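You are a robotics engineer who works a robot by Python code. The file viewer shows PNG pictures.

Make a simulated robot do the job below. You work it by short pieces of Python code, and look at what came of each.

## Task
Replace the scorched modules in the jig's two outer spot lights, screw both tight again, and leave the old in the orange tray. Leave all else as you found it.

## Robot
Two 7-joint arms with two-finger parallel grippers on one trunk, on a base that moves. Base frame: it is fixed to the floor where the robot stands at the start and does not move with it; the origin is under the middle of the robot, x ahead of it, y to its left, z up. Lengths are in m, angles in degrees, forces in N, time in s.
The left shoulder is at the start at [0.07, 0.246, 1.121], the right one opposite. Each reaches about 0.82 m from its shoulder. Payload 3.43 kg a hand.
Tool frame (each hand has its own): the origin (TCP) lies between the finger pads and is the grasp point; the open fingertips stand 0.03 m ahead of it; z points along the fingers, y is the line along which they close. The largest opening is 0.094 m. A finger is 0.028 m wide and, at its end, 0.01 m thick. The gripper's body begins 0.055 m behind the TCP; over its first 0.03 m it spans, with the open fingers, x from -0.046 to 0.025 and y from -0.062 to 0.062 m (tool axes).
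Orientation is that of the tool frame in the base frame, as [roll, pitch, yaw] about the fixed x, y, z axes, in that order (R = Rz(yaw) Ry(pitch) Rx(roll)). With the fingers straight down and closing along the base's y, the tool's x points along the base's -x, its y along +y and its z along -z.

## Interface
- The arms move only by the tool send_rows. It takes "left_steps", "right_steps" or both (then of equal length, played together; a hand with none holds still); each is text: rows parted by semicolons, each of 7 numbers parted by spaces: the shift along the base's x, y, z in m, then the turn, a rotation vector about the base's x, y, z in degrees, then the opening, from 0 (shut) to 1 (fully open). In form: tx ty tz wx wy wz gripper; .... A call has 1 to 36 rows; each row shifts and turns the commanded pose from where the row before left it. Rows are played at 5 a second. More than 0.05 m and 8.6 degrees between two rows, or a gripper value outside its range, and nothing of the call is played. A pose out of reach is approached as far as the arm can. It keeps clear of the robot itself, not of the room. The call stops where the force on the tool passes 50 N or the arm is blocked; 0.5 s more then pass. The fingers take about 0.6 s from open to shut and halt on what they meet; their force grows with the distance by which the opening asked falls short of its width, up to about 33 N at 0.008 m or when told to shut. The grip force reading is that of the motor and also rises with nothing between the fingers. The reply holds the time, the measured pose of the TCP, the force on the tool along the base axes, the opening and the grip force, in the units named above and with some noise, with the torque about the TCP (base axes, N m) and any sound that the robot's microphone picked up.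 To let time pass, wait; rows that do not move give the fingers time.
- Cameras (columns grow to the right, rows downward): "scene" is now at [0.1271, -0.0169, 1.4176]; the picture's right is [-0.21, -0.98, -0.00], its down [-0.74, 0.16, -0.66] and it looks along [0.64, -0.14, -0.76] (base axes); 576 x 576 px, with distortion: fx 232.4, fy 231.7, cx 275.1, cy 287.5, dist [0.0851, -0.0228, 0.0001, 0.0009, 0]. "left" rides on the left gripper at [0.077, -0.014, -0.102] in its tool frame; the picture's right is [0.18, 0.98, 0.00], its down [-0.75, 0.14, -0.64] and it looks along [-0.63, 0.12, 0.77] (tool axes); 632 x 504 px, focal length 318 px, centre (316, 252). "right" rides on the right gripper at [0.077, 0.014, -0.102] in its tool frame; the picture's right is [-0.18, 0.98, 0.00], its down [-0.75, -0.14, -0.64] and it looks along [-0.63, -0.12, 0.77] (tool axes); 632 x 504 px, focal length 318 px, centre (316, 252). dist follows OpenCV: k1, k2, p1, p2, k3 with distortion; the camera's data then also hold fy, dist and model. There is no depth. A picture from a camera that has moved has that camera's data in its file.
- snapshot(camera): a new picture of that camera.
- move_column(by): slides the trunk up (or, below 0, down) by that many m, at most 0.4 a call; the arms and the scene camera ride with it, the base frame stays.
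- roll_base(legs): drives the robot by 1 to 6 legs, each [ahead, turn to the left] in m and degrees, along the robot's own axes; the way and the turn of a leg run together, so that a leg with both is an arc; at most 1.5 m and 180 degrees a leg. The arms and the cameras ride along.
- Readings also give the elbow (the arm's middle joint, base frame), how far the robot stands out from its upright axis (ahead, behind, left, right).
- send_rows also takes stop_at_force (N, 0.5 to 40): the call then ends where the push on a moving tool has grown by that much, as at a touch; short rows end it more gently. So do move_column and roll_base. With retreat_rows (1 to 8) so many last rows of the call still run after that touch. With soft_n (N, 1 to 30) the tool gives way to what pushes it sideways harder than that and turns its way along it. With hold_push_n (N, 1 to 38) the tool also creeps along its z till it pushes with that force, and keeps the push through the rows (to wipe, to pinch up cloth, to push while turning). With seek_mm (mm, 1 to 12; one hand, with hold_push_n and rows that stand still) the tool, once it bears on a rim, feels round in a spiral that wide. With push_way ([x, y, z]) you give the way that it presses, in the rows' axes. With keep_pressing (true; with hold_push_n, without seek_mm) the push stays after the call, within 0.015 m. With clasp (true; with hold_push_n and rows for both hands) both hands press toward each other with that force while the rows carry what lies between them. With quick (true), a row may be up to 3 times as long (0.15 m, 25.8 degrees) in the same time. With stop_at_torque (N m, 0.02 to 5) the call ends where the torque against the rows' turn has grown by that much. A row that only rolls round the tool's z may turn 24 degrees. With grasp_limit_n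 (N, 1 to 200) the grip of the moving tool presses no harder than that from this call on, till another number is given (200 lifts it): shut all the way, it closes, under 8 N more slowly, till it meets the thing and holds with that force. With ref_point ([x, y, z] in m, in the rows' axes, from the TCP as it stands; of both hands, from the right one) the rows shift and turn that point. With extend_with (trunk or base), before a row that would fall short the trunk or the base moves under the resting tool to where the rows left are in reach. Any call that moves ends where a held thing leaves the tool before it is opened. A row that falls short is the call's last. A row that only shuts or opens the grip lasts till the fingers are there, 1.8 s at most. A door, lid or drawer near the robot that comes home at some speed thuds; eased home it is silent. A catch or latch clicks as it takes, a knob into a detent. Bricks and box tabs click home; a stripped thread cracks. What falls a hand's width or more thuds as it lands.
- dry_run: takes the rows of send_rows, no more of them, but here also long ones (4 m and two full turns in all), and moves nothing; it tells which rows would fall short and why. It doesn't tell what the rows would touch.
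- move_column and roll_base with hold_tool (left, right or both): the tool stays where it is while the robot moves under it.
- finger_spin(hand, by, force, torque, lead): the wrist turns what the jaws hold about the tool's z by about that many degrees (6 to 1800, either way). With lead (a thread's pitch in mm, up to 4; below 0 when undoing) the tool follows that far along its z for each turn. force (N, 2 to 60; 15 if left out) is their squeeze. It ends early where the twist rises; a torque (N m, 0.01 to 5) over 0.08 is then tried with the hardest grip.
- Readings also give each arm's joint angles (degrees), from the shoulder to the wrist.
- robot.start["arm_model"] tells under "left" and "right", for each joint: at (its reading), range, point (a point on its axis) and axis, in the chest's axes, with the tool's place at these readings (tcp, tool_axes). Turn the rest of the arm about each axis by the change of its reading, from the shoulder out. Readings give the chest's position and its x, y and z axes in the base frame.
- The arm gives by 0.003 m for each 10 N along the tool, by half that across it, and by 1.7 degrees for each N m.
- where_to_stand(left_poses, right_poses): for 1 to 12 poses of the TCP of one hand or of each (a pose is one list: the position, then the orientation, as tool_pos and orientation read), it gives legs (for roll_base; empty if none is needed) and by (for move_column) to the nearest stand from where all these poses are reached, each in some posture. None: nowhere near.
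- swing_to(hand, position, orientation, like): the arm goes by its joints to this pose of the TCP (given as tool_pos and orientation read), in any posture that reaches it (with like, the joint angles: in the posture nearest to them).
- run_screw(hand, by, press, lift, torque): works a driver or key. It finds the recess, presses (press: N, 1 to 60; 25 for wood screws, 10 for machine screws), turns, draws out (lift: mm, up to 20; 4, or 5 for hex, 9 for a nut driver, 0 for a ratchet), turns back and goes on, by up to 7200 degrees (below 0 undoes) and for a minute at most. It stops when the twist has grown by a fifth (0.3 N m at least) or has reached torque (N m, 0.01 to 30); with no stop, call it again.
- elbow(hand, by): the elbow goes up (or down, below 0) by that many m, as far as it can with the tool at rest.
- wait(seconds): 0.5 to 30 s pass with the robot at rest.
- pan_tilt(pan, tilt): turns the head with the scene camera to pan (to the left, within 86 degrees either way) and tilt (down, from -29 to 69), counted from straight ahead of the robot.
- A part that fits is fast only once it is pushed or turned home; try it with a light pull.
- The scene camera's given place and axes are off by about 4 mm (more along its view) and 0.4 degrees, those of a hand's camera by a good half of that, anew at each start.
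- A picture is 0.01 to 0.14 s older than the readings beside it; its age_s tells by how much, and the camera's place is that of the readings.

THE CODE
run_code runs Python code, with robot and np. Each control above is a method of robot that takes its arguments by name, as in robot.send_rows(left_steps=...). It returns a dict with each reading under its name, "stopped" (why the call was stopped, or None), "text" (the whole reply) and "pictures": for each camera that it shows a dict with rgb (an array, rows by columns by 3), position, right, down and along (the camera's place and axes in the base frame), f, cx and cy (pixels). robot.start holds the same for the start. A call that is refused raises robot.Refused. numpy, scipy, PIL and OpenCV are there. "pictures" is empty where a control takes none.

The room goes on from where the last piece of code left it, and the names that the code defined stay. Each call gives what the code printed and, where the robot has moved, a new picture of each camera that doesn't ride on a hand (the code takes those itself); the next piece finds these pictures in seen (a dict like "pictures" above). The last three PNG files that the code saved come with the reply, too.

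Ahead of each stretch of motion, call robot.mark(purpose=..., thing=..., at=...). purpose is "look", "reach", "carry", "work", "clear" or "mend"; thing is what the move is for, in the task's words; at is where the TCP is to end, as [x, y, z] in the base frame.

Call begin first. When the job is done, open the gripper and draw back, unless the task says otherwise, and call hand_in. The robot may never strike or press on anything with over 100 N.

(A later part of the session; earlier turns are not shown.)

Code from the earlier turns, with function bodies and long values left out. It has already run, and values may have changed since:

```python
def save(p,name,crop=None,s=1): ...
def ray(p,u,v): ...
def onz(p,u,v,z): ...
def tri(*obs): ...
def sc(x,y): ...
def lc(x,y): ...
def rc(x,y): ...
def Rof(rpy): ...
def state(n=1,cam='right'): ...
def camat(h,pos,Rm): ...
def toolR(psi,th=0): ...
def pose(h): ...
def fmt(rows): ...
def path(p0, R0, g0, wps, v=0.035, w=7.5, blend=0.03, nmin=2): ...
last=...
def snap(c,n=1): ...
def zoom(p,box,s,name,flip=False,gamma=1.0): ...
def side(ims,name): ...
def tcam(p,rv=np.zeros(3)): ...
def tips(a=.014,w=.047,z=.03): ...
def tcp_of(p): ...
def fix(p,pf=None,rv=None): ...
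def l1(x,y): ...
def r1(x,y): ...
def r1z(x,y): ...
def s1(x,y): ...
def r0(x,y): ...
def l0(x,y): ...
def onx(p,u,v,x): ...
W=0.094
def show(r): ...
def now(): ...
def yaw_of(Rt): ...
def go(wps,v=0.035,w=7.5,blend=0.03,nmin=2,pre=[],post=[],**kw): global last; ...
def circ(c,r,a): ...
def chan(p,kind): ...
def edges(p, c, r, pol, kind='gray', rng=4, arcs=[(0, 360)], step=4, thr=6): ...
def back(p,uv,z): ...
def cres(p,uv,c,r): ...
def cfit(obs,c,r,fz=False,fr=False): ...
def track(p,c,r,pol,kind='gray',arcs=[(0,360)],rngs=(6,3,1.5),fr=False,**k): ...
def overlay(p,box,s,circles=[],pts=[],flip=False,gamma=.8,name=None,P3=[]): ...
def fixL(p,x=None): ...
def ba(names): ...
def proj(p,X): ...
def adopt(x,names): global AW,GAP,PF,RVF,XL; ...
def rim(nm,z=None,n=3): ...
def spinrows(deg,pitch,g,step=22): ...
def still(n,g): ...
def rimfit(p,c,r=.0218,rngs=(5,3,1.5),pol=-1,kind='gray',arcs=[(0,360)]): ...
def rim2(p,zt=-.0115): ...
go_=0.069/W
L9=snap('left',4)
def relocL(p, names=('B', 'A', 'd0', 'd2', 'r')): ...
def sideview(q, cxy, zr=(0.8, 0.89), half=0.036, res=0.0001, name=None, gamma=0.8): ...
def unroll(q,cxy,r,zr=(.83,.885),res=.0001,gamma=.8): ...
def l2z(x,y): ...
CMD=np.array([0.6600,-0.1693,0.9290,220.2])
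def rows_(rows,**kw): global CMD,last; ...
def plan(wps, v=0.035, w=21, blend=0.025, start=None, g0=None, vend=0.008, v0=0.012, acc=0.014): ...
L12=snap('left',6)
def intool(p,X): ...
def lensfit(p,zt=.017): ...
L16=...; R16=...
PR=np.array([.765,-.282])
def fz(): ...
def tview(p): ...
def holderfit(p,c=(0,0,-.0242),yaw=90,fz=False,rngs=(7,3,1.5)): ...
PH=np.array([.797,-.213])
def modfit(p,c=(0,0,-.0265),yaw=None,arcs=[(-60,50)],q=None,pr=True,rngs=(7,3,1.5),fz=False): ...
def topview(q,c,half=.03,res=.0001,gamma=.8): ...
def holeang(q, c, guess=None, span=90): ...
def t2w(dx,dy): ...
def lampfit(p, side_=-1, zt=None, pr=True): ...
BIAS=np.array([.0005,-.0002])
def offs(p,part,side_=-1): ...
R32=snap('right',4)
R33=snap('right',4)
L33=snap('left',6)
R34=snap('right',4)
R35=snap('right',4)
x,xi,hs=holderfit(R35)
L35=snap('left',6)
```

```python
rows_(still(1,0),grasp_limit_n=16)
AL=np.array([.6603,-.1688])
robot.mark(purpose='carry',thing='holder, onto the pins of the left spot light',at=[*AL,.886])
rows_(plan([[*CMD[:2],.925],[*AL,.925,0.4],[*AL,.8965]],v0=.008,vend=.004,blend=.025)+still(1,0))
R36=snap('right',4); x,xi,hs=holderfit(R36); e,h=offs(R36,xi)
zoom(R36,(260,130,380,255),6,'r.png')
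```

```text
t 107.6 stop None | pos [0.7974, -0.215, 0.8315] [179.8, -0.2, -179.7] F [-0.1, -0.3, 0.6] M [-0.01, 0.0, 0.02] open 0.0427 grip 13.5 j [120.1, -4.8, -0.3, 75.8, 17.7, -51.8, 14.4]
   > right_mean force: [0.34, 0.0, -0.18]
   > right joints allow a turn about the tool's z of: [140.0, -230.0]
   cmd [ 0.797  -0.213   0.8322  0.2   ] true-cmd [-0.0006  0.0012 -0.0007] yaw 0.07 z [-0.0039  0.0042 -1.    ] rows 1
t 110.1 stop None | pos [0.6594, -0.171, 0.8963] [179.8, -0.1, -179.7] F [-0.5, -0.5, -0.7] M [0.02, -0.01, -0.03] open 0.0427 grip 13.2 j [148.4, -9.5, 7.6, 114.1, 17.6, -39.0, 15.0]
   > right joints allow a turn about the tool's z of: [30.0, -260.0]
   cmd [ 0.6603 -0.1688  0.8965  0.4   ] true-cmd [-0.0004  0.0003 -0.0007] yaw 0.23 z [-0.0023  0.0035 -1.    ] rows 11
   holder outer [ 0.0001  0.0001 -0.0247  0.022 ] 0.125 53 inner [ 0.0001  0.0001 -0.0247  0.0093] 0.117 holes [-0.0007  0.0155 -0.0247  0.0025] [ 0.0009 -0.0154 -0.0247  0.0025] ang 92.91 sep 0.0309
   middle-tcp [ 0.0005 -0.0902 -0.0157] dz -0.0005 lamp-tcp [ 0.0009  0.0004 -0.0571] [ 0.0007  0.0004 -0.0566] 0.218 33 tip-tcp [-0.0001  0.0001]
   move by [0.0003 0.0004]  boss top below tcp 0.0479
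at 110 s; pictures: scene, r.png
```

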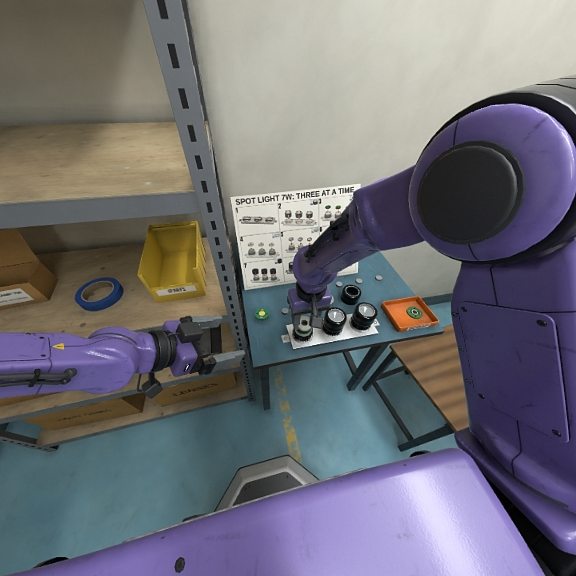

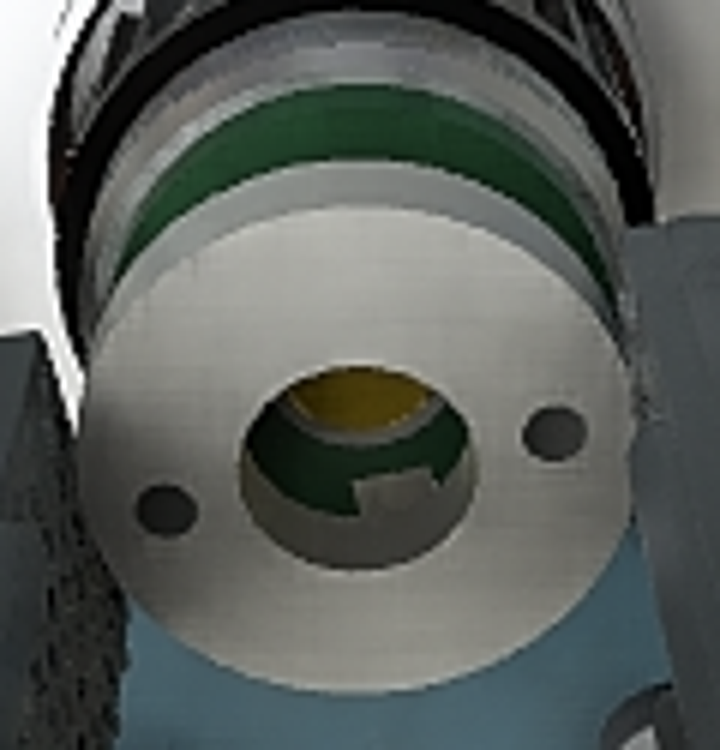

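```python
rows_([[.0003,.0003,-.001,0,0,0,0]]+[[0,0,-d,0,0,0,0] for d in (.0015,.0015,.002,.002,.002,.0015)]+still(3,0),stop_at_force=7)
R37=snap('right',4); x,xi,hs=holderfit(R37); e,h=offs(R37,xi); L37=snap('left',6)
side([zoom(R37,(260,130,380,255),6,None),zoom(L37,(240,70,325,165),7,None,True)],'r.png')
```

```text
t 112.3 stop None | pos [0.6602, -0.1699, 0.8862] [179.8, -0.2, -179.7] F [-0.2, 0.7, 0.2] M [0.01, -0.01, -0.03] open 0.0427 grip 13.6 j [146.6, -9.8, 7.5, 113.6, 17.3, -37.3, 14.6]
   > right_mean force: [-0.17, -0.02, 0.18]
   > right joints allow a turn about the tool's z of: [20.0, -260.0]
   cmd [ 0.6606 -0.1685  0.885   0.4   ] true-cmd [-0.0007  0.001  -0.001 ] yaw 0.20 z [-0.0027  0.003  -1.    ] rows 10
   holder outer [ 0.0001  0.0001 -0.0247  0.022 ] 0.117 52 inner [ 0.0001  0.0001 -0.0247  0.0093] 0.105 holes [-0.0007  0.0155 -0.0247  0.0025] [ 0.0008 -0.0154 -0.0247  0.0025] ang 92.79 sep 0.0310
   middle-tcp [-0.0004 -0.0911 -0.0045] dz -0.0010 lamp-tcp [ 0.0001 -0.0005 -0.0459] [-0.0003 -0.0005 -0.0448] 0.278 33 tip-tcp [-0.0001  0.0001]
   move by [-0.0006 -0.0005]  boss top below tcp 0.0367
at 112 s; pictures: scene, r.png
```

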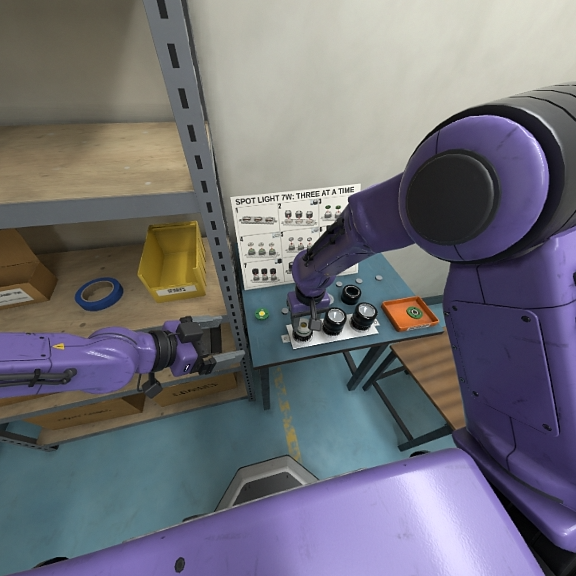

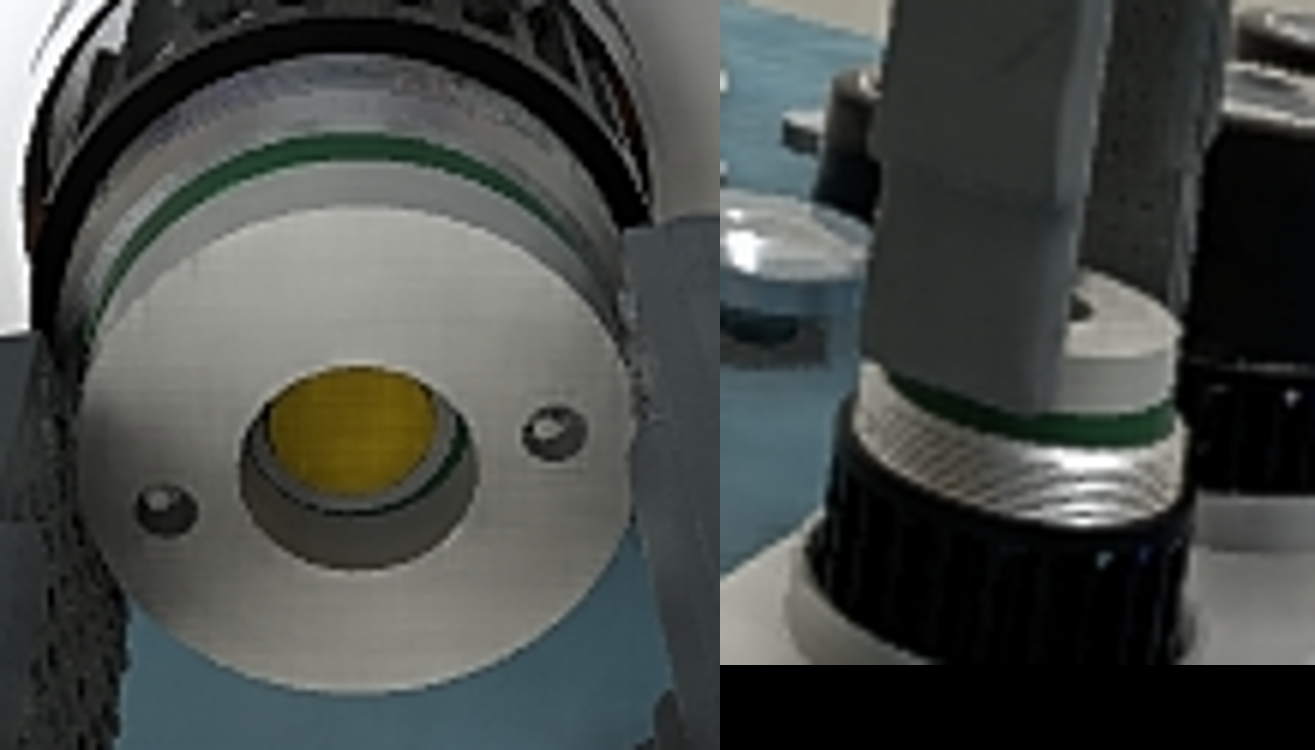

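```python
robot.mark(purpose='clear',thing='holder in the left spot light',at=CMD[:3].tolist())
rows_(still(1,.055/W))
R38=snap('right',4); x,xi,hs=holderfit(R38); e_hold,h=offs(R38,xi)
robot.mark(purpose='reach',thing='reflector and lens of the left spot light',at=[*PR,.8393])
rows_(plan([[*CMD[:2],.928],[*PR,.928,.2,.057/W],[*PR,.8393]],v0=.008,vend=.004,blend=.025)+still(1,.057/W))
R39=snap('right',4); x=lensfit(R39); d=intool(R39,x)
```

```text
t 112.9 stop None | pos [0.6604, -0.1699, 0.8862] [179.8, -0.2, -179.7] F [0.0, 0.0, -0.4] M [-0.03, 0.04, 0.0] open 0.0549 grip 0.1 j [146.5, -9.8, 7.5, 113.6, 17.3, -37.3, 14.6]
   > right_mean force: [-0.45, -0.07, 0.11]
   > right joints allow a turn about the tool's z of: [20.0, -260.0]
   cmd [ 0.6606 -0.1685  0.885   0.4   ] true-cmd [-0.0004  0.001  -0.001 ] yaw 0.19 z [-0.0028  0.0031 -1.    ] rows 1
   holder outer [-0.0002  0.     -0.0245  0.022 ] 0.122 55 inner [-0.0002  0.     -0.0245  0.0093] 0.107 holes [-0.001   0.0155 -0.0245  0.0025] [ 0.0004 -0.0155 -0.0245  0.0025] ang 92.73 sep 0.0310
   middle-tcp [-0.0006 -0.0912 -0.0044] dz -0.0009 lamp-tcp [-0.0002 -0.0005 -0.0458] [-0.0005 -0.0005 -0.0448] 0.218 32 tip-tcp [-0.0001  0.0001]
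   move by [-0.0005 -0.0004]  boss top below tcp 0.0366
t 115.6 stop None | pos [0.7648, -0.2835, 0.8396] [179.8, -0.2, -179.7] F [-0.4, -0.8, 0.3] M [0.01, 0.02, -0.02] open 0.0549 grip 0.0 j [125.8, 2.5, -3.6, 86.1, 14.6, -46.4, 5.8]
   > right joints allow a turn about the tool's z of: [190.0, -230.0]
   cmd [ 0.765  -0.282   0.8393  0.2   ] true-cmd [-0.0003  0.0005  0.0004] yaw 0.09 z [-0.0032  0.0024 -1.    ] rows 12
   lens in tool [0.0001 0.0003 0.017 ] r 0.0231 0.099 34 | by r [0.0008 0.0004 0.0159]
at 116 s; pictures: scene
```

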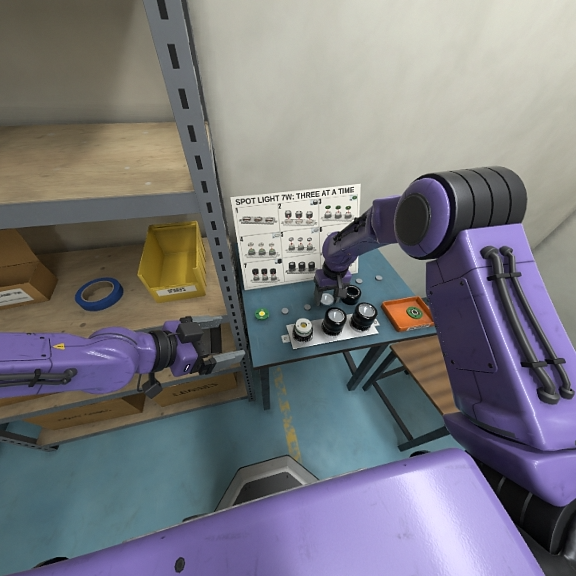

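```python
rows_(still(1,0),grasp_limit_n=14)
AL=np.array([.6604,-.1688])
robot.mark(purpose='carry',thing='reflector and lens, into the left spot light',at=[*AL,.895])
rows_(plan([[*CMD[:2],.936],[*AL,.936],[*AL,.9050]],v0=.008,vend=.004,blend=.025)+still(1,0))
def lenspart(p):
    x=lensfit(p); d=intool(p,x); return np.array([-d[0],d[1],-.036])
print('reference'); e0,h0=offs(R16,lenspart(R16))
R40=snap('right',4); e,h=offs(R40,lenspart(R40)); L40=snap('left',6)
side([zoom(R40,(250,110,390,265),5,None),zoom(L40,(240,70,325,175),7,None,True)],'r.png')
```

```text
t 116.7 stop None | pos [0.7643, -0.2831, 0.8388] [179.8, -0.2, -179.7] F [0.0, 0.0, -0.4] M [0.0, -0.04, 0.0] open 0.0455 grip 13.3 j [126.0, 2.5, -3.6, 86.3, 14.6, -46.3, 5.8]
   > right_mean force: [-0.26, 0.07, 0.3]
   > right joints allow a turn about the tool's z of: [190.0, -230.0]
   cmd [ 0.765  -0.282   0.8393  0.2   ] true-cmd [-0.0002  0.0011  0.0004] yaw 0.16 z [-0.0034  0.003  -1.    ] rows 1
t 119.5 stop None | pos [0.6597, -0.1717, 0.9052] [179.8, -0.2, -179.7] F [0.0, -0.4, -0.1] M [0.03, 0.01, -0.02] open 0.0455 grip 13.4 j [149.8, -9.6, 7.6, 114.1, 18.3, -40.6, 15.2]
   > right joints allow a turn about the tool's z of: [30.0, -260.0]
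   cmd [ 0.6604 -0.1688  0.905   0.2   ] true-cmd [-0.0012 -0.0008  0.0001] yaw 0.09 z [-0.0026  0.0009 -1.    ] rows 12
reference
   lens in tool [0.0011 0.0001 0.017 ] r 0.0231 0.095 34 | by r [0.0018 0.0002 0.016 ]
   middle-tcp [-0.0012 -0.0903 -0.0138] dz -0.0005 lamp-tcp [-0.0005 -0.0005 -0.0552] [-0.0006 -0.0005 -0.0547] 0.282 33 tip-tcp [-0.0002  0.0001]
   move by [ 0.0003 -0.0005]  boss top below tcp 0.0460
   lens in tool [ 0.001 -0.     0.017] r 0.0231 0.094 34 | by r [0.0016 0.0001 0.0161]
   middle-tcp [-0.0004 -0.0905 -0.0245] dz -0.0000 lamp-tcp [ 0.0003 -0.0001 -0.0659] [ 0.0003 -0.0001 -0.0659] 0.182 33 tip-tcp [-0.0001  0.    ]
   move by [0.0009 0.0001]  boss top below tcp 0.0567
at 120 s; pictures: scene, r.png
```

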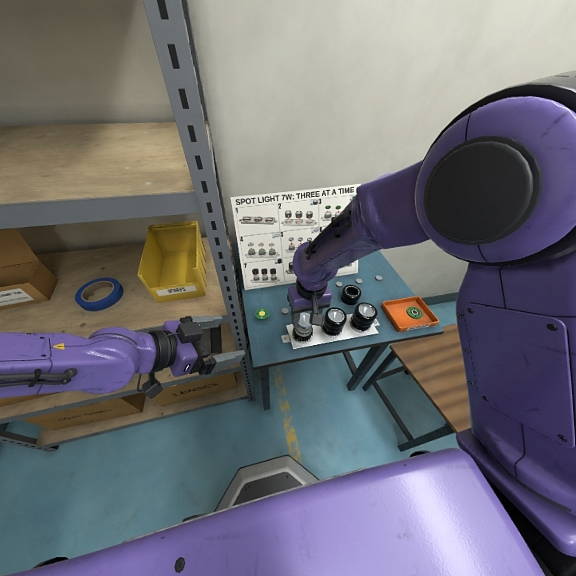

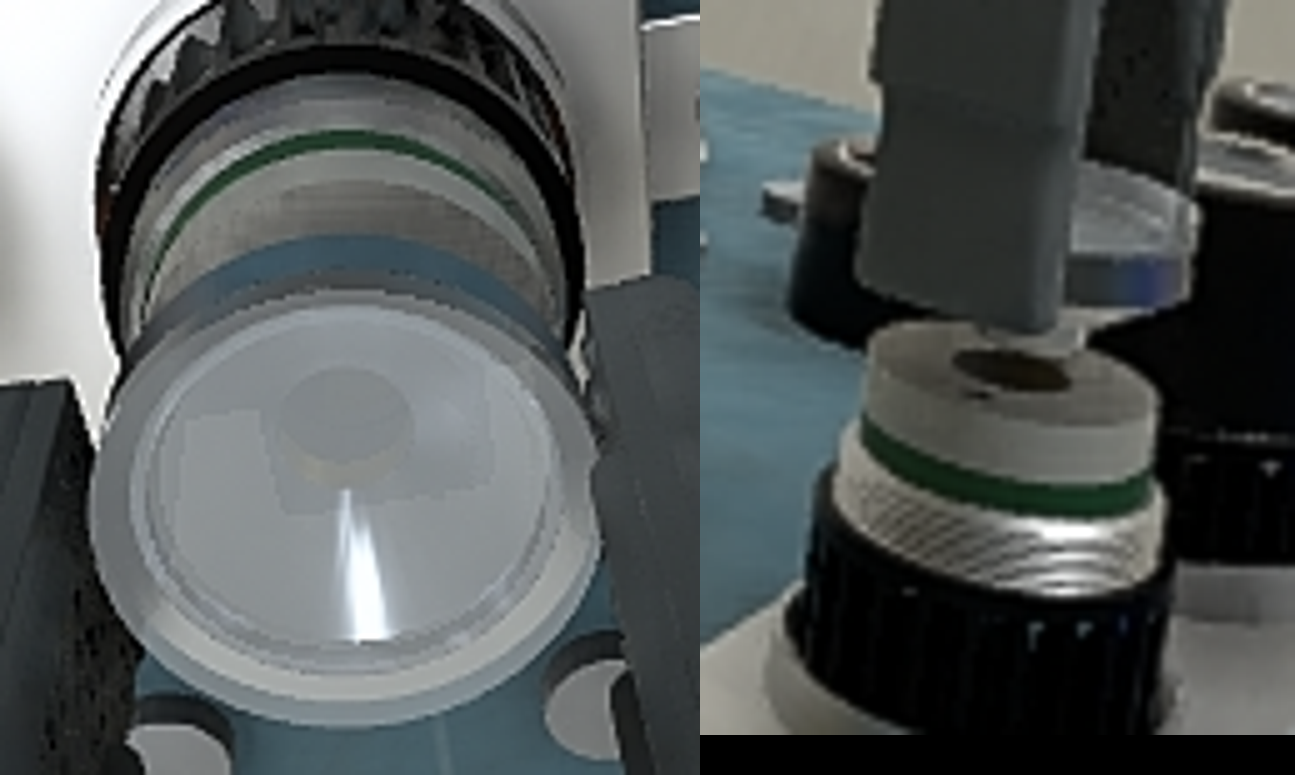

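```python
rows_([[.0012,.0006,-.001,0,0,0,0],[0,0,-.0015,0,0,0,0]]+still(1,0))
R41=snap('right',4); e,h=offs(R41,lenspart(R41)); e=e-e_hold*.8; print(e)
if np.hypot(*e)<.0008:
    d=h-h0+.0004
    rows_([[*(e*.7),-.001,0,0,0,0]]+[[0,0,-(d-.001)/5,0,0,0,0]]*5+still(3,0),stop_at_force=6)
    R42=snap('right',4); e,h=offs(R42,lenspart(R42)); L42=snap('left',6)
    side([zoom(R42,(250,110,390,265),4,None),zoom(L16,(240,70,325,175),5,None,True),zoom(L42,(240,70,325,175),5,None,True)],'r.png')
```

```text
t 120.2 stop None | pos [0.6622, -0.1696, 0.9023] [179.8, -0.3, -179.7] F [0.9, -0.5, 0.3] M [-0.01, -0.03, -0.01] open 0.0455 grip 13.2 j [149.1, -9.7, 7.6, 113.6, 18.3, -40.4, 15.2]
   > right joints allow a turn about the tool's z of: [30.0, -260.0]
   cmd [ 0.6616 -0.1682  0.9025  0.2   ] true-cmd [-0.0002  0.001  -0.0001] yaw 0.20 z [-0.0056  0.0053 -1.    ] rows 3
   lens in tool [0.0011 0.     0.017 ] r 0.0231 0.091 34 | by r [0.0016 0.0001 0.0161]
   middle-tcp [-0.0019 -0.0915 -0.0224] dz -0.0006 lamp-tcp [-0.0014 -0.0006 -0.0638] [-0.0016 -0.0005 -0.0632] 0.211 33 tip-tcp [-0.0002  0.0002]
   move by [-0.0007 -0.0006]  boss top below tcp 0.0546
[-0.0003 -0.0003]
t 122.2 stop None | pos [0.662, -0.1689, 0.8944] [179.8, -0.2, -179.7] F [0.5, 0.6, 2.0] M [0.04, -0.01, -0.03] open 0.0455 grip 13.3 j [147.8, -9.7, 7.5, 113.6, 18.0, -38.9, 14.7]
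   > right_mean force: [0.33, 0.21, 1.52]
   > right joints allow a turn about the tool's z of: [30.0, -260.0]
   cmd [ 0.6614 -0.1684  0.8935  0.2   ] true-cmd [0.0009 0.0009 0.001 ] yaw 0.13 z [-0.0036  0.0039 -1.    ] rows 9
   lens in tool [0.001 0.    0.017] r 0.0230 0.079 34 | by r [0.0015 0.0001 0.0163]
   middle-tcp [-0.0017 -0.0908 -0.0136] dz 0.0002 lamp-tcp [-0.0011 -0.0002 -0.055 ] [-0.001  -0.0003 -0.0553] 0.177 33 tip-tcp [-0.0001  0.0001]
   move by [-0.0004 -0.0002]  boss top below tcp 0.0458
at 122 s; pictures: scene, r.png
```

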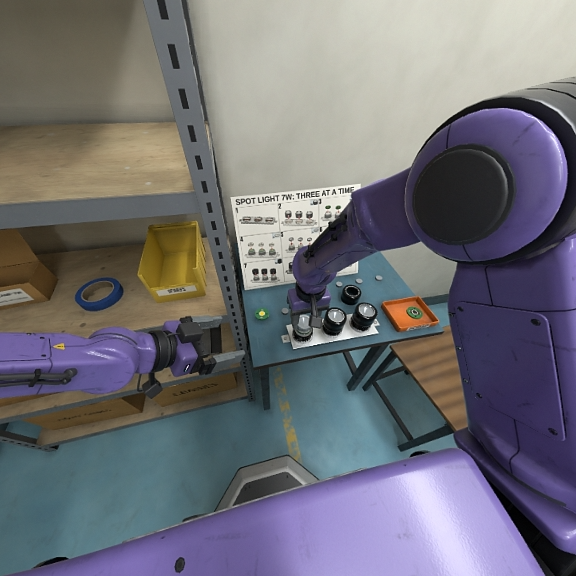

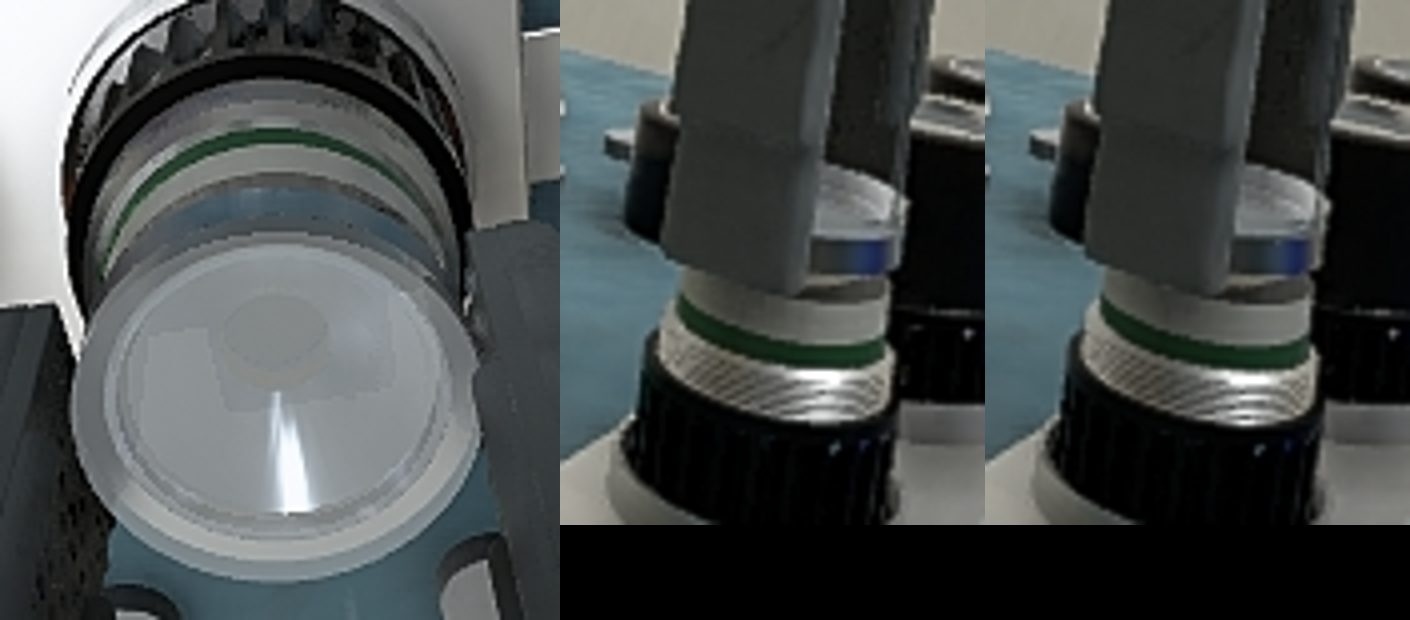

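```python
robot.mark(purpose='clear',thing='reflector and lens in the left spot light',at=CMD[:3].tolist())
rows_(still(1,.056/W))
R43=snap('right',4); offs(R43,lenspart(R43))
PC2=np.array([.7645,-.3648])
robot.mark(purpose='reach',thing='cap of the left spot light',at=[*PC2,.8325])
rows_(plan([[*CMD[:2],.935,None,.06/W],[*PC2,.925,.2,.074/W],[*PC2,.8325]],v0=.008,vend=.004,blend=.03)+still(1,.074/W))
def capfit(p,zt=-.007):
    t,Rt=tcp_of(p); x,m,k,uv=rimfit(p,t+Rt@[0,0,zt],rngs=(8,3,1.5)); d=intool(p,x); print('   cap rim in tool',d,m,k); return d
R44=snap('right',4); d=capfit(R44); L44=snap('left',8)
side([zoom(L12,(240,70,325,175),7,None,True),zoom(L44,(240,70,325,175),7,None,True)],'r.png')
```

```text
t 122.8 stop None | pos [0.6627, -0.17, 0.8923] [179.8, -0.2, -179.7] F [0.1, 0.1, 0.2] M [0.0, 0.01, 0.0] open 0.0555 grip 0.0 j [147.7, -9.7, 7.5, 113.6, 18.0, -38.7, 14.6]
   > right_mean force: [0.1, 0.05, 1.26]
   > right joints allow a turn about the tool's z of: [30.0, -260.0]
   cmd [ 0.6614 -0.1684  0.8935  0.2   ] true-cmd [-0.0007 -0.0011  0.0006] yaw 0.14 z [-0.0027  0.0032 -1.    ] rows 1
   lens in tool [ 0.0001 -0.      0.017 ] r 0.0232 0.099 34 | by r [0.0012 0.0001 0.0153]
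   middle-tcp [-0.0017 -0.0908 -0.0122] dz 0.0013 lamp-tcp [-0.001  -0.0001 -0.0536] [-0.0006 -0.0002 -0.0549] 0.207 33 tip-tcp [-0.0001  0.0001]
   move by [-0.0012  0.    ]  boss top below tcp 0.0444
t 125.8 stop None | pos [0.7656, -0.3673, 0.8328] [179.9, -0.2, -179.6] F [-0.3, 0.4, 0.0] M [0.01, -0.03, -0.01] open 0.0735 grip 0.0 j [123.7, 11.8, -7.6, 81.5, 12.4, -48.2, -1.6]
   > right joints allow a turn about the tool's z of: [200.0, -210.0]
   cmd [ 0.7645 -0.3648  0.8325  0.2   ] true-cmd [ 0.0006 -0.0016  0.0002] yaw 0.26 z [-0.0029  0.0016 -1.    ] rows 14
   cap rim in tool [ 0.001   0.0003 -0.007 ] 0.104 90
at 126 s; pictures: scene, r.png
```

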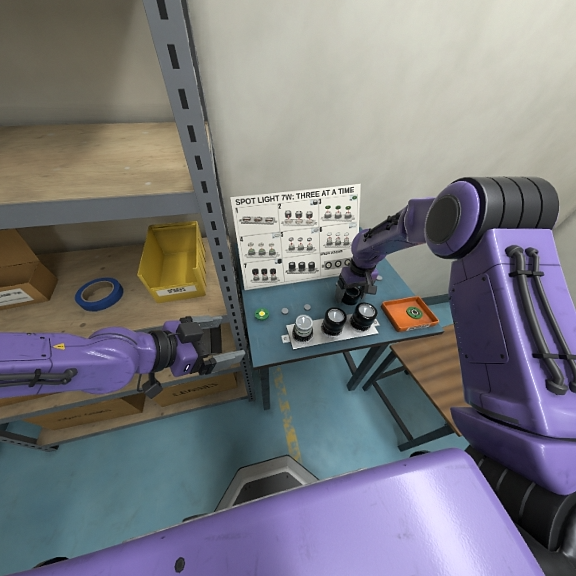

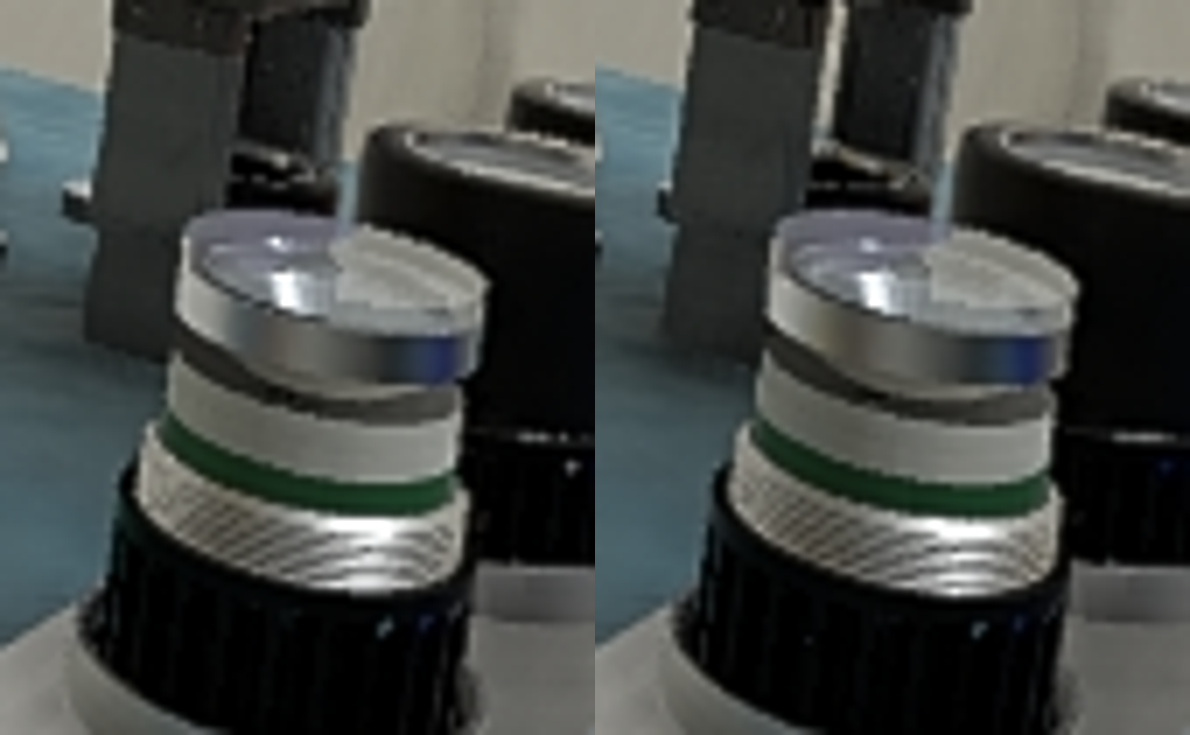

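```python
def lampfit(p,side_=-1,zt=None,pr=True,half=65):
    t,Rt=tcp_of(p); q=fix(p); a=180+yaw_of(Rt)
    y,m2,k2,uv2=rimfit(p,np.r_[.6601,-.2594,.8806],r=.0219,rngs=(7,3,1.5))
    dz=y[2]-.8806; out=[]
    for d in (dz,0):
        uv,x,m,n=track(q,[y[0],y[1]-side_*.09,.8392+d],.025,-1,'gray',arcs=[(a-half,a+half)],rngs=(3,2,1.5),fr=True); out.append(x[:3]-t)
        if d==dz: lampfit.dbg=(q,x,y,uv,uv2)
    if pr: print('   middle-tcp',y[:3]-t,'dz %.4f'%dz,m2,k2,'lamp-tcp',out[0],out[1],m,n)
    return out,Rt
rows_([[-.0008,.0002,0,0,0,0,.074/W]]+still(1,.074/W)+still(1,0),grasp_limit_n=200)
d=capfit(snap('right',3))
AL=np.array([.6603,-.1690])
rw=plan([[*CMD[:2],.93,10],[*AL,.94,172],[*AL,.9135,180.2]],v0=.012,vend=.005,blend=.025)+still(1,0)
t=robot.dry_run(right_steps=fmt(rw))['text'];print(t,len(rw))
if t.startswith('every'):
    robot.mark(purpose='carry',thing='cap, onto the left spot light',at=[*AL,.879])
    rows_(rw)
    R45=snap('right',4); d=capfit(R45); e,h=offs(R45,[-d[0],d[1],-.032]); L45=snap('left',6)
    q,x,y,uv,uv2=lampfit.dbg
    side([overlay(q,(220,60,632,320),2.2,circles=[x,y],pts=[uv,uv2]),zoom(L45,(240,70,325,185),6,None,True)],'r.png')
```

```text
t 127.1 stop None | pos [0.7636, -0.3664, 0.8326] [179.9, -0.1, -179.6] F [-0.5, 1.1, 1.2] M [0.02, 0.0, 0.02] open 0.0584 grip 32.7 j [123.9, 11.7, -7.6, 82.1, 12.4, -47.8, -1.7]
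   > right_mean force: [0.05, 0.15, 0.26]
   > right joints allow a turn about the tool's z of: [200.0, -210.0]
   cmd [ 0.7637 -0.3646  0.8325  0.2   ] true-cmd [ 0.0005 -0.0002 -0.0003] yaw 0.29 z [-0.0029  0.0024 -1.    ] rows 3
   cap rim in tool [-0.      0.0002 -0.0077] 0.097 90
every row is in reach 27
t 132.7 stop None | pos [0.659, -0.17, 0.9134] [179.8, -0.2, 0.0] F [-0.1, -0.2, 0.2] M [-0.02, 0.02, 0.03] open 0.0584 grip 32.7 j [138.4, 27.3, 31.0, 114.6, -39.8, -59.2, -112.2]
   > right joints allow a turn about the tool's z of: [200.0, -80.0]
   cmd [  0.6603  -0.1689   0.9135 180.1999] true-cmd [-0.0009  0.0001 -0.0003] yaw 179.87 z [ 0.0048 -0.0025 -1.    ] rows 27
   cap rim in tool [ 0.      0.0002 -0.0078] 0.104 90
   middle-tcp [-0.0002 -0.0916 -0.0345] dz -0.0019 0.1 90 lamp-tcp [-0.0003 -0.0005 -0.0759] [ 0.0003 -0.0006 -0.074 ] 0.284 33
   move by [-0.0008  0.    ]  boss top below tcp 0.0667
at 133 s; pictures: scene, r.png
```

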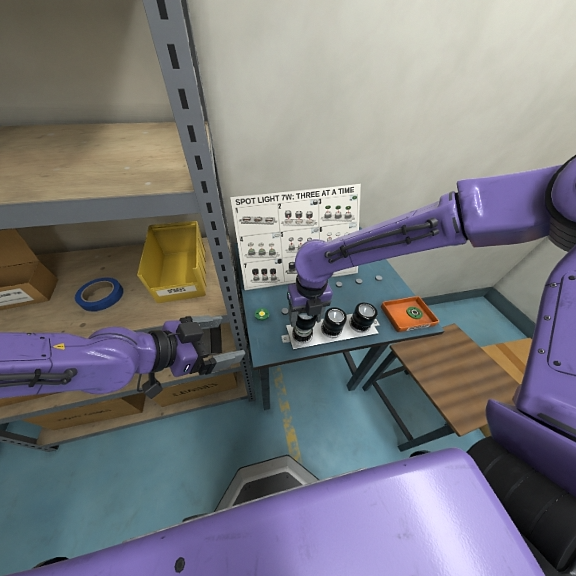

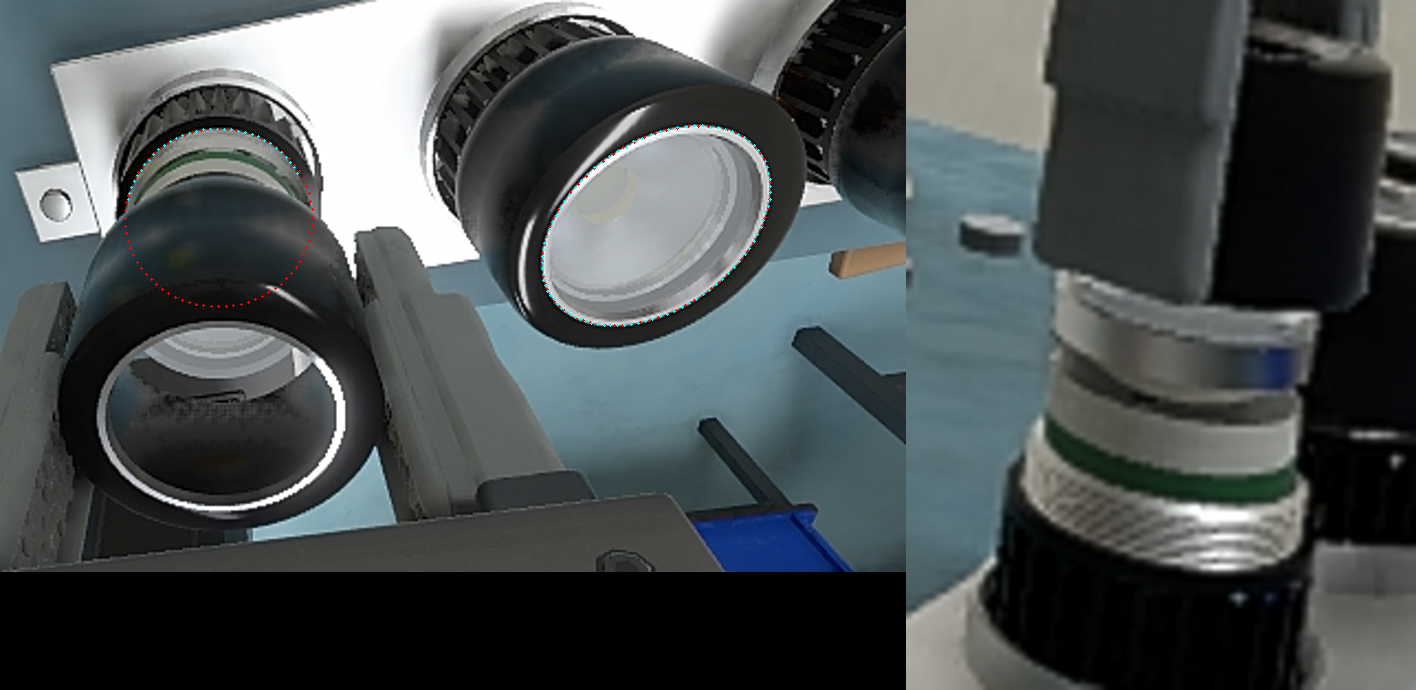

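```python
def offs(p,part,side_=-1):
    out,Rt=lampfit(p,side_); pw=(Rt@np.array([-part[0]-BIAS[0],part[1]+BIAS[1],-part[2]]))[:2]
    e=(out[0][:2]*.7+out[1][:2]*.3)-pw; print('   move by',e,' boss top below tcp %.4f'%(-out[0][2]-.0092)); return e,-out[0][2]-.0092
rows_([[.0002,-.0003,-.004,0,0,0,0]]+[[0,0,-d,0,0,0,0] for d in (.005,.005,.005,.005,.005,.003,.002,.0015,.001)]+still(3,0),stop_at_force=7)
R46=snap('right',4); d=capfit(R46); e,h=offs(R46,[-d[0],d[1],-.032]); L46=snap('left',6)
side([zoom(q,(230,40,325,170),5,None,True,.6) for q in (L9,L46)],'l.png')
```

```text
t 135.4 stop None | pos [0.6602, -0.1691, 0.8759] [179.8, -0.2, -0.1] F [0.4, -0.4, 0.0] M [-0.04, 0.02, 0.0] open 0.0584 grip 32.7 j [133.7, 25.2, 29.5, 113.7, -44.6, -53.7, -111.8]
   > right_mean force: [0.01, -0.92, -0.01]
   > right joints allow a turn about the tool's z of: [200.0, -80.0]
   cmd [  0.6605  -0.1692   0.877  180.1999] true-cmd [-0.002   0.0014  0.0013] yaw 179.86 z [ 0.0048 -0.004  -1.    ] rows 13
   cap rim in tool [-0.003  -0.0001 -0.0052] 0.308 75
   middle-tcp [-0.0003 -0.0916  0.0023] dz 0.0000 0.105 79 lamp-tcp [ 0.0035 -0.0025 -0.0391] [ 0.0035 -0.0025 -0.0391] 0.24 13
   move by [ 0.0069 -0.0027]  boss top below tcp 0.0299
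at 135 s; pictures: scene, l.png
```

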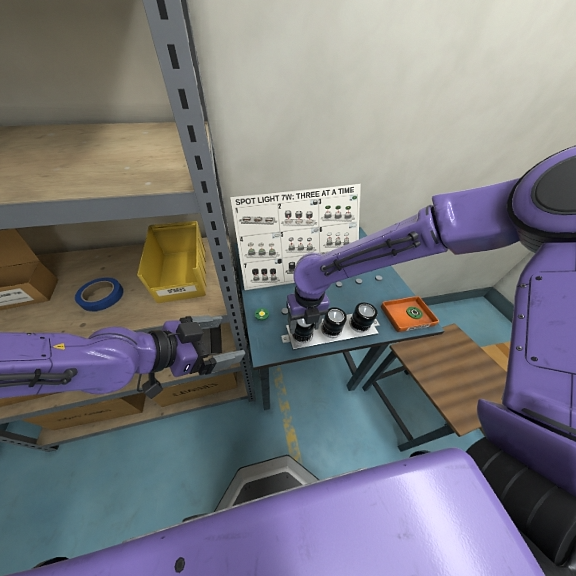

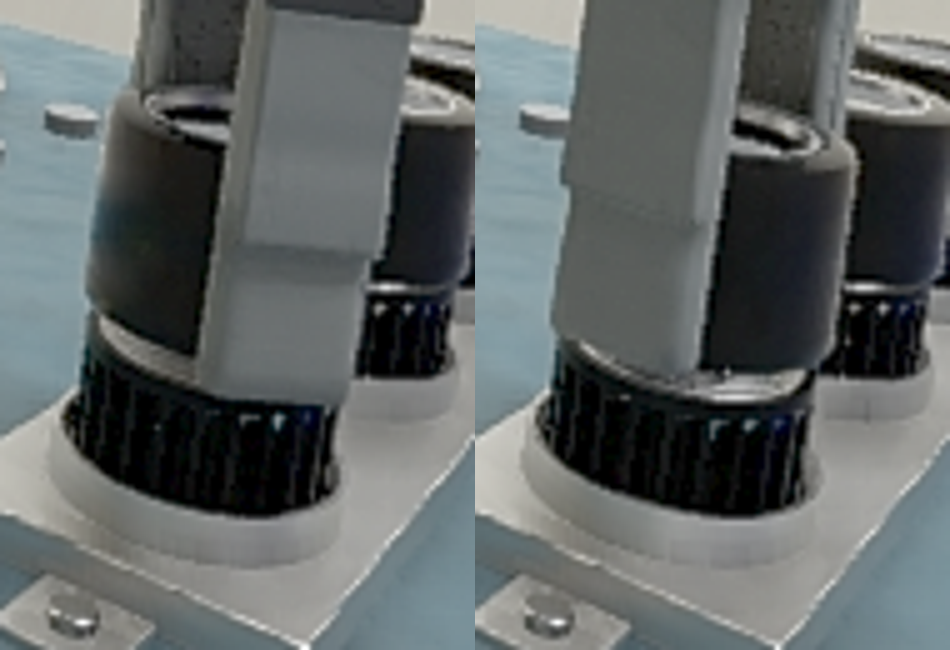

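```python
def capfit(p,zt=-.0078,rngs=(4,2,1.5)):
    t,Rt=tcp_of(p); x,m,k,uv=rimfit(p,t+Rt@[0,0,zt],rngs=rngs); d=intool(p,x); print('   cap rim in tool',d,m,k); return d
capfit(R46)
robot.mark(purpose='work',thing='cap of the left spot light',at=[*CMD[:2],.872])
rows_([[0,-.0002,-.001,0,0,0,0]]+spinrows(-180,.0015,0,step=18)+still(2,0),stop_at_torque=.25)
R47=snap('right',4); rim2(R47,-.0078); L47=snap('left',6)
side([zoom(q,(230,40,325,170),5,None,True,.6) for q in (L46,L47)],'l.png')
```

```text
cap rim in tool [ 0.      0.0002 -0.0078] 0.104 90
t 138.3 stop None | pos [0.6593, -0.1709, 0.8757] [-179.9, -0.1, 179.9] F [-1.2, -1.8, 3.9] M [-0.21, 0.1, 0.04] open 0.0584 grip 32.4 j [145.3, -11.4, 6.7, 113.5, 19.6, -36.1, 12.4]
   > right_mean force: [-0.51, -2.14, 3.28]
   > right joints allow a turn about the tool's z of: [20.0, -260.0]
   cmd [ 0.6605 -0.1694  0.8752  0.1999] true-cmd [-0.0006  0.0006  0.0017] yaw -0.16 z [-0.0023 -0.0019 -1.    ] rows 14
   rim in tool [-0.      0.0002 -0.0077] 0.1 90 | minus middle [-0.0001  0.0902  0.0032] 0.111 90
at 138 s; pictures: scene, l.png
```

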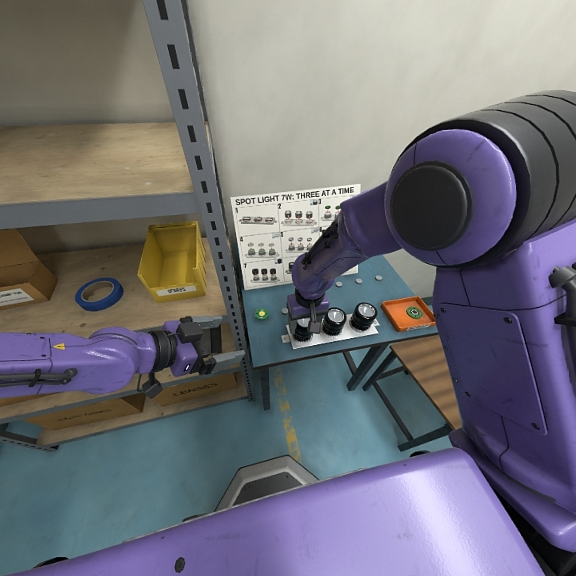

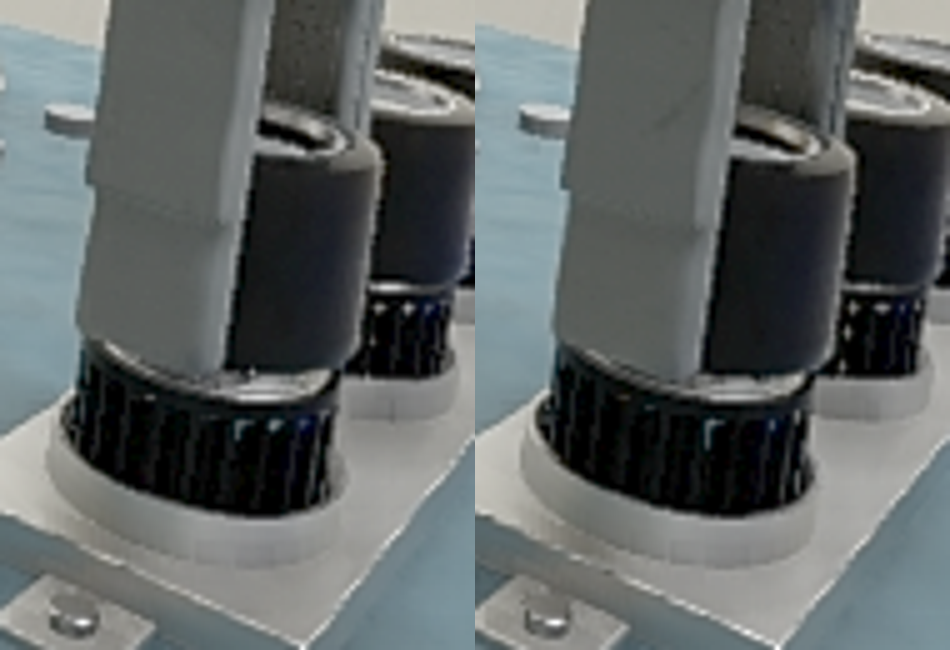

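```python
def screw_stroke(deg=220,dxy=(0,0),dz=0,tq=.2):
    back_=spinrows(deg,0,go_)
    pre=[[dxy[0],dxy[1],dz,0,0,0,go_]]
    rows_(pre+back_+still(1,go_)+still(2,0))
    rows_(spinrows(-deg,.0015+.0004*360/deg,0,step=20)+still(1,0),stop_at_torque=tq)
    p=snap('right',3)
    try: rim2(p,-.009)
    except Exception as ex: print(ex)
    return last['stopped']
for i in range(3):
    if screw_stroke(dxy=(0,-.0003) if i==0 else (0,0),dz=-.0005 if i==0 else .0004): break
```

```text
t 142.6 stop None | pos [0.6607, -0.1692, 0.8741] [179.9, 0.1, 40.3] F [-0.6, 0.8, 0.0] M [0.0, 0.02, -0.01] open 0.0584 grip 33.0 j [128.3, 32.1, 36.0, 113.5, -50.9, -61.0, -145.9]
   > right_mean force: [0.08, -0.01, 0.02]
   > right joints allow a turn about the tool's z of: [240.0, -40.0]
   cmd [  0.6605  -0.1697   0.8747 220.1999] true-cmd [ 0.0007  0.001  -0.0011] yaw -139.77 z [ 0.0024 -0.0012 -1.    ] rows 15
t 145.5 stop None | pos [0.6599, -0.1708, 0.8748] [179.8, 0.0, 180.0] F [-0.1, 0.5, -0.8] M [-0.03, 0.01, 0.05] open 0.0584 grip 32.6 j [144.8, -10.9, 6.8, 113.4, 19.1, -35.4, 12.4]
   > right joints allow a turn about the tool's z of: [20.0, -260.0]
   cmd [ 0.6605 -0.1697  0.8734  0.1999] true-cmd [0.     0.0009 0.0005] yaw -0.07 z [-0.001   0.0026 -1.    ] rows 13
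   rim in tool [ 0.0001  0.0003 -0.0098] 0.105 90 | minus middle [0.0004 0.0902 0.0023] 0.106 90
t 149.6 stop None | pos [0.66, -0.1694, 0.8754] [179.7, -0.2, 40.3] F [0.0, -0.4, -0.1] M [0.02, 0.02, -0.05] open 0.0578 grip 32.9 j [128.2, 32.0, 36.0, 113.6, -51.4, -60.8, -145.6]
   > right_mean force: [-0.13, -0.26, 0.29]
   > right joints allow a turn about the tool's z of: [250.0, -40.0]
   cmd [  0.6605  -0.1697   0.8738 220.1999] true-cmd [-0.0006  0.0009  0.0002] yaw -139.80 z [ 0.0068 -0.0022 -1.    ] rows 15
t 152.5 stop None | pos [0.6584, -0.1714, 0.8723] [179.9, -0.1, 179.9] F [0.3, -0.6, 1.1] M [-0.01, 0.05, 0.08] open 0.0578 grip 32.9 j [144.9, -10.9, 6.9, 113.5, 18.7, -35.6, 12.9]
   > right joints allow a turn about the tool's z of: [30.0, -260.0]
   cmd [ 0.6605 -0.1697  0.8725  0.1999] true-cmd [-0.0014  0.0013  0.0015] yaw -0.15 z [-0.0045  0.0015 -1.    ] rows 13
   rim in tool [-0.0001  0.0002 -0.0093] 0.103 90 | minus middle [0.0001 0.0905 0.0017] 0.1 90
t 156.6 stop None | pos [0.6589, -0.1713, 0.8724] [179.9, 0.1, 40.3] F [0.1, -0.1, 0.1] M [-0.03, 0.02, 0.03] open 0.0578 grip 33.3 j [128.0, 32.3, 36.4, 113.4, -51.1, -61.4, -145.6]
   > right_mean force: [-0.27, -0.02, 0.23]
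   > right joints allow a turn about the tool's z of: [250.0, -40.0]
   cmd [  0.6605  -0.1697   0.8729 220.1999] true-cmd [0.0003 0.0005 0.0004] yaw -139.76 z [ 0.0022  0.0002 -1.    ] rows 15
t 159.6 stop None | pos [0.6592, -0.1698, 0.8724] [179.7, 0.0, -179.8] F [1.2, -0.9, 0.0] M [-0.04, -0.09, 0.05] open 0.0578 grip 32.6 j [144.6, -10.6, 7.0, 113.5, 18.1, -35.0, 12.8]
   > right joints allow a turn about the tool's z of: [30.0, -260.0]
   cmd [ 0.6605 -0.1697  0.8716  0.1999] true-cmd [-0.0001  0.0001  0.0019] yaw 0.08 z [-0.0006  0.0024 -1.    ] rows 13
   rim in tool [-0.0001  0.0003 -0.0091] 0.107 90 | minus middle [0.0005 0.0902 0.0004] 0.1 90
at 160 s; pictures: scene
```

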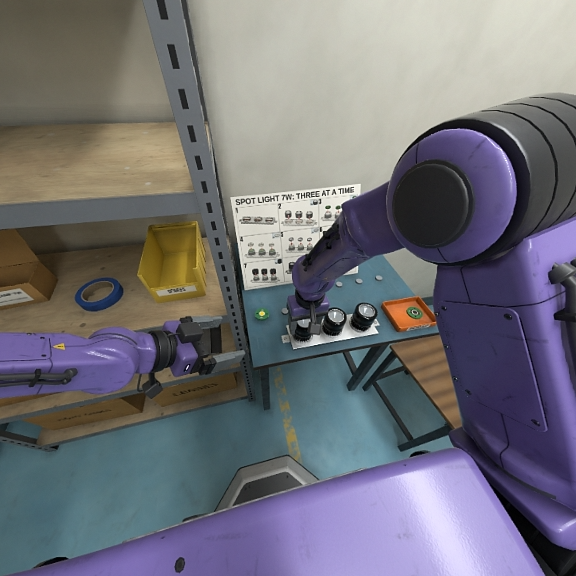

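```python
def resync():
    global CMD
    t,Rt=now(); y=yaw_of(Rt); y=y+360 if y<-60 else y
    CMD[3]=y+.15; print('   resync yaw',CMD)
rows_([[0,0,.0002,0,0,0,go_]]+spinrows(240,0,go_)+still(1,go_)+still(2,0))
def turnrows(angs,extra=.0003): 
    tot=sum(angs); return [[0,0,-a/360*.0015-extra*a/tot,0,0,-a,0] for a in angs]
rows_(turnrows([10,20,20,20,18,16,14,12]+[10]*3+[8]*10)+still(1,0),stop_at_torque=.22)
if last['stopped']: resync()
try: rim2(snap('right',3),-.009)
except Exception as ex: print(ex)
```

```text
t 163.7 stop None | pos [0.6591, -0.1694, 0.8719] [179.8, -0.2, 60.4] F [0.2, -0.6, 1.3] M [0.0, 0.01, -0.02] open 0.0586 grip 32.5 j [125.0, 35.4, 39.9, 113.6, -54.1, -64.6, -163.0]
   > right_mean force: [0.13, -0.13, 0.42]
   > right joints allow a turn about the tool's z of: [270.0, -20.0]
   cmd [  0.6605  -0.1697   0.8718 240.1999] true-cmd [-0.0009  0.0008  0.0002] yaw -119.76 z [ 0.0042  0.0044 -1.    ] rows 16
t 168.6 stop stopped in row 22 (right hand): the torque grew by the amount asked; the commanded pose is now the measured one | pos [0.6612, -0.169, 0.8701] [-179.9, -0.4, -174.9] F [1.0, 0.0, 0.5] M [-0.06, -0.04, -0.04] open 0.0586 grip 33.3 j [144.1, -9.4, 7.8, 113.1, 14.6, -35.3, 10.9]
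   > right joints allow a turn about the tool's z of: [30.0, -250.0]
   > stopped in row 22 (right hand): the torque grew by the amount asked; the commanded pose is now the measured one
   cmd [ 0.6605 -0.1697  0.8705  0.1999] true-cmd [-0.0008  0.0009  0.0004] yaw 5.07 z [-0.006  -0.0032 -1.    ] rows 22
   resync yaw [ 0.6605 -0.1697  0.8705  5.2193]
   rim in tool [-0.0002  0.0003 -0.0097] 0.105 90 | minus middle [ 0.0005  0.0904 -0.0003] 0.105 90
at 169 s; pictures: scene
```

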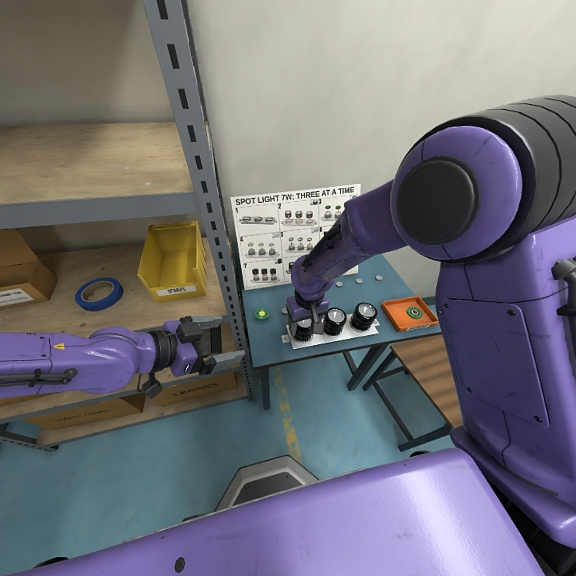

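```python
for i in range(4):
    rows_([[0,0,-.00005,0,0,-2.5,0]]*2)
    if abs(last['right_moment'][2])>.42: break
```

```text
t 169.3 stop None | pos [0.661, -0.1689, 0.8701] [-179.8, -0.4, -178.9] F [0.6, -0.3, 0.7] M [-0.02, -0.03, 0.31] open 0.0586 grip 32.9 j [144.2, -10.0, 7.4, 113.1, 16.2, -35.4, 13.7]
   > right joints allow a turn about the tool's z of: [30.0, -260.0]
   cmd [ 0.6605 -0.1697  0.8704  0.2193] true-cmd [ 0.0003 -0.0003 -0.0004] yaw 0.99 z [-0.0072 -0.0028 -1.    ] rows 2
t 170.0 stop None | pos [0.661, -0.1689, 0.87] [-179.9, -0.3, 176.1] F [-0.3, -0.3, 0.0] M [0.0, 0.01, 0.44] open 0.0586 grip 32.8 j [144.3, -10.9, 6.9, 113.1, 18.2, -35.5, 17.1]
   > right joints allow a turn about the tool's z of: [20.0, -260.0]
   cmd [ 0.6605 -0.1697  0.8703 -4.7807] true-cmd [-0.0013  0.0008 -0.0003] yaw -3.99 z [-0.0067 -0.0017 -1.    ] rows 2
at 170 s; pictures: scene
```

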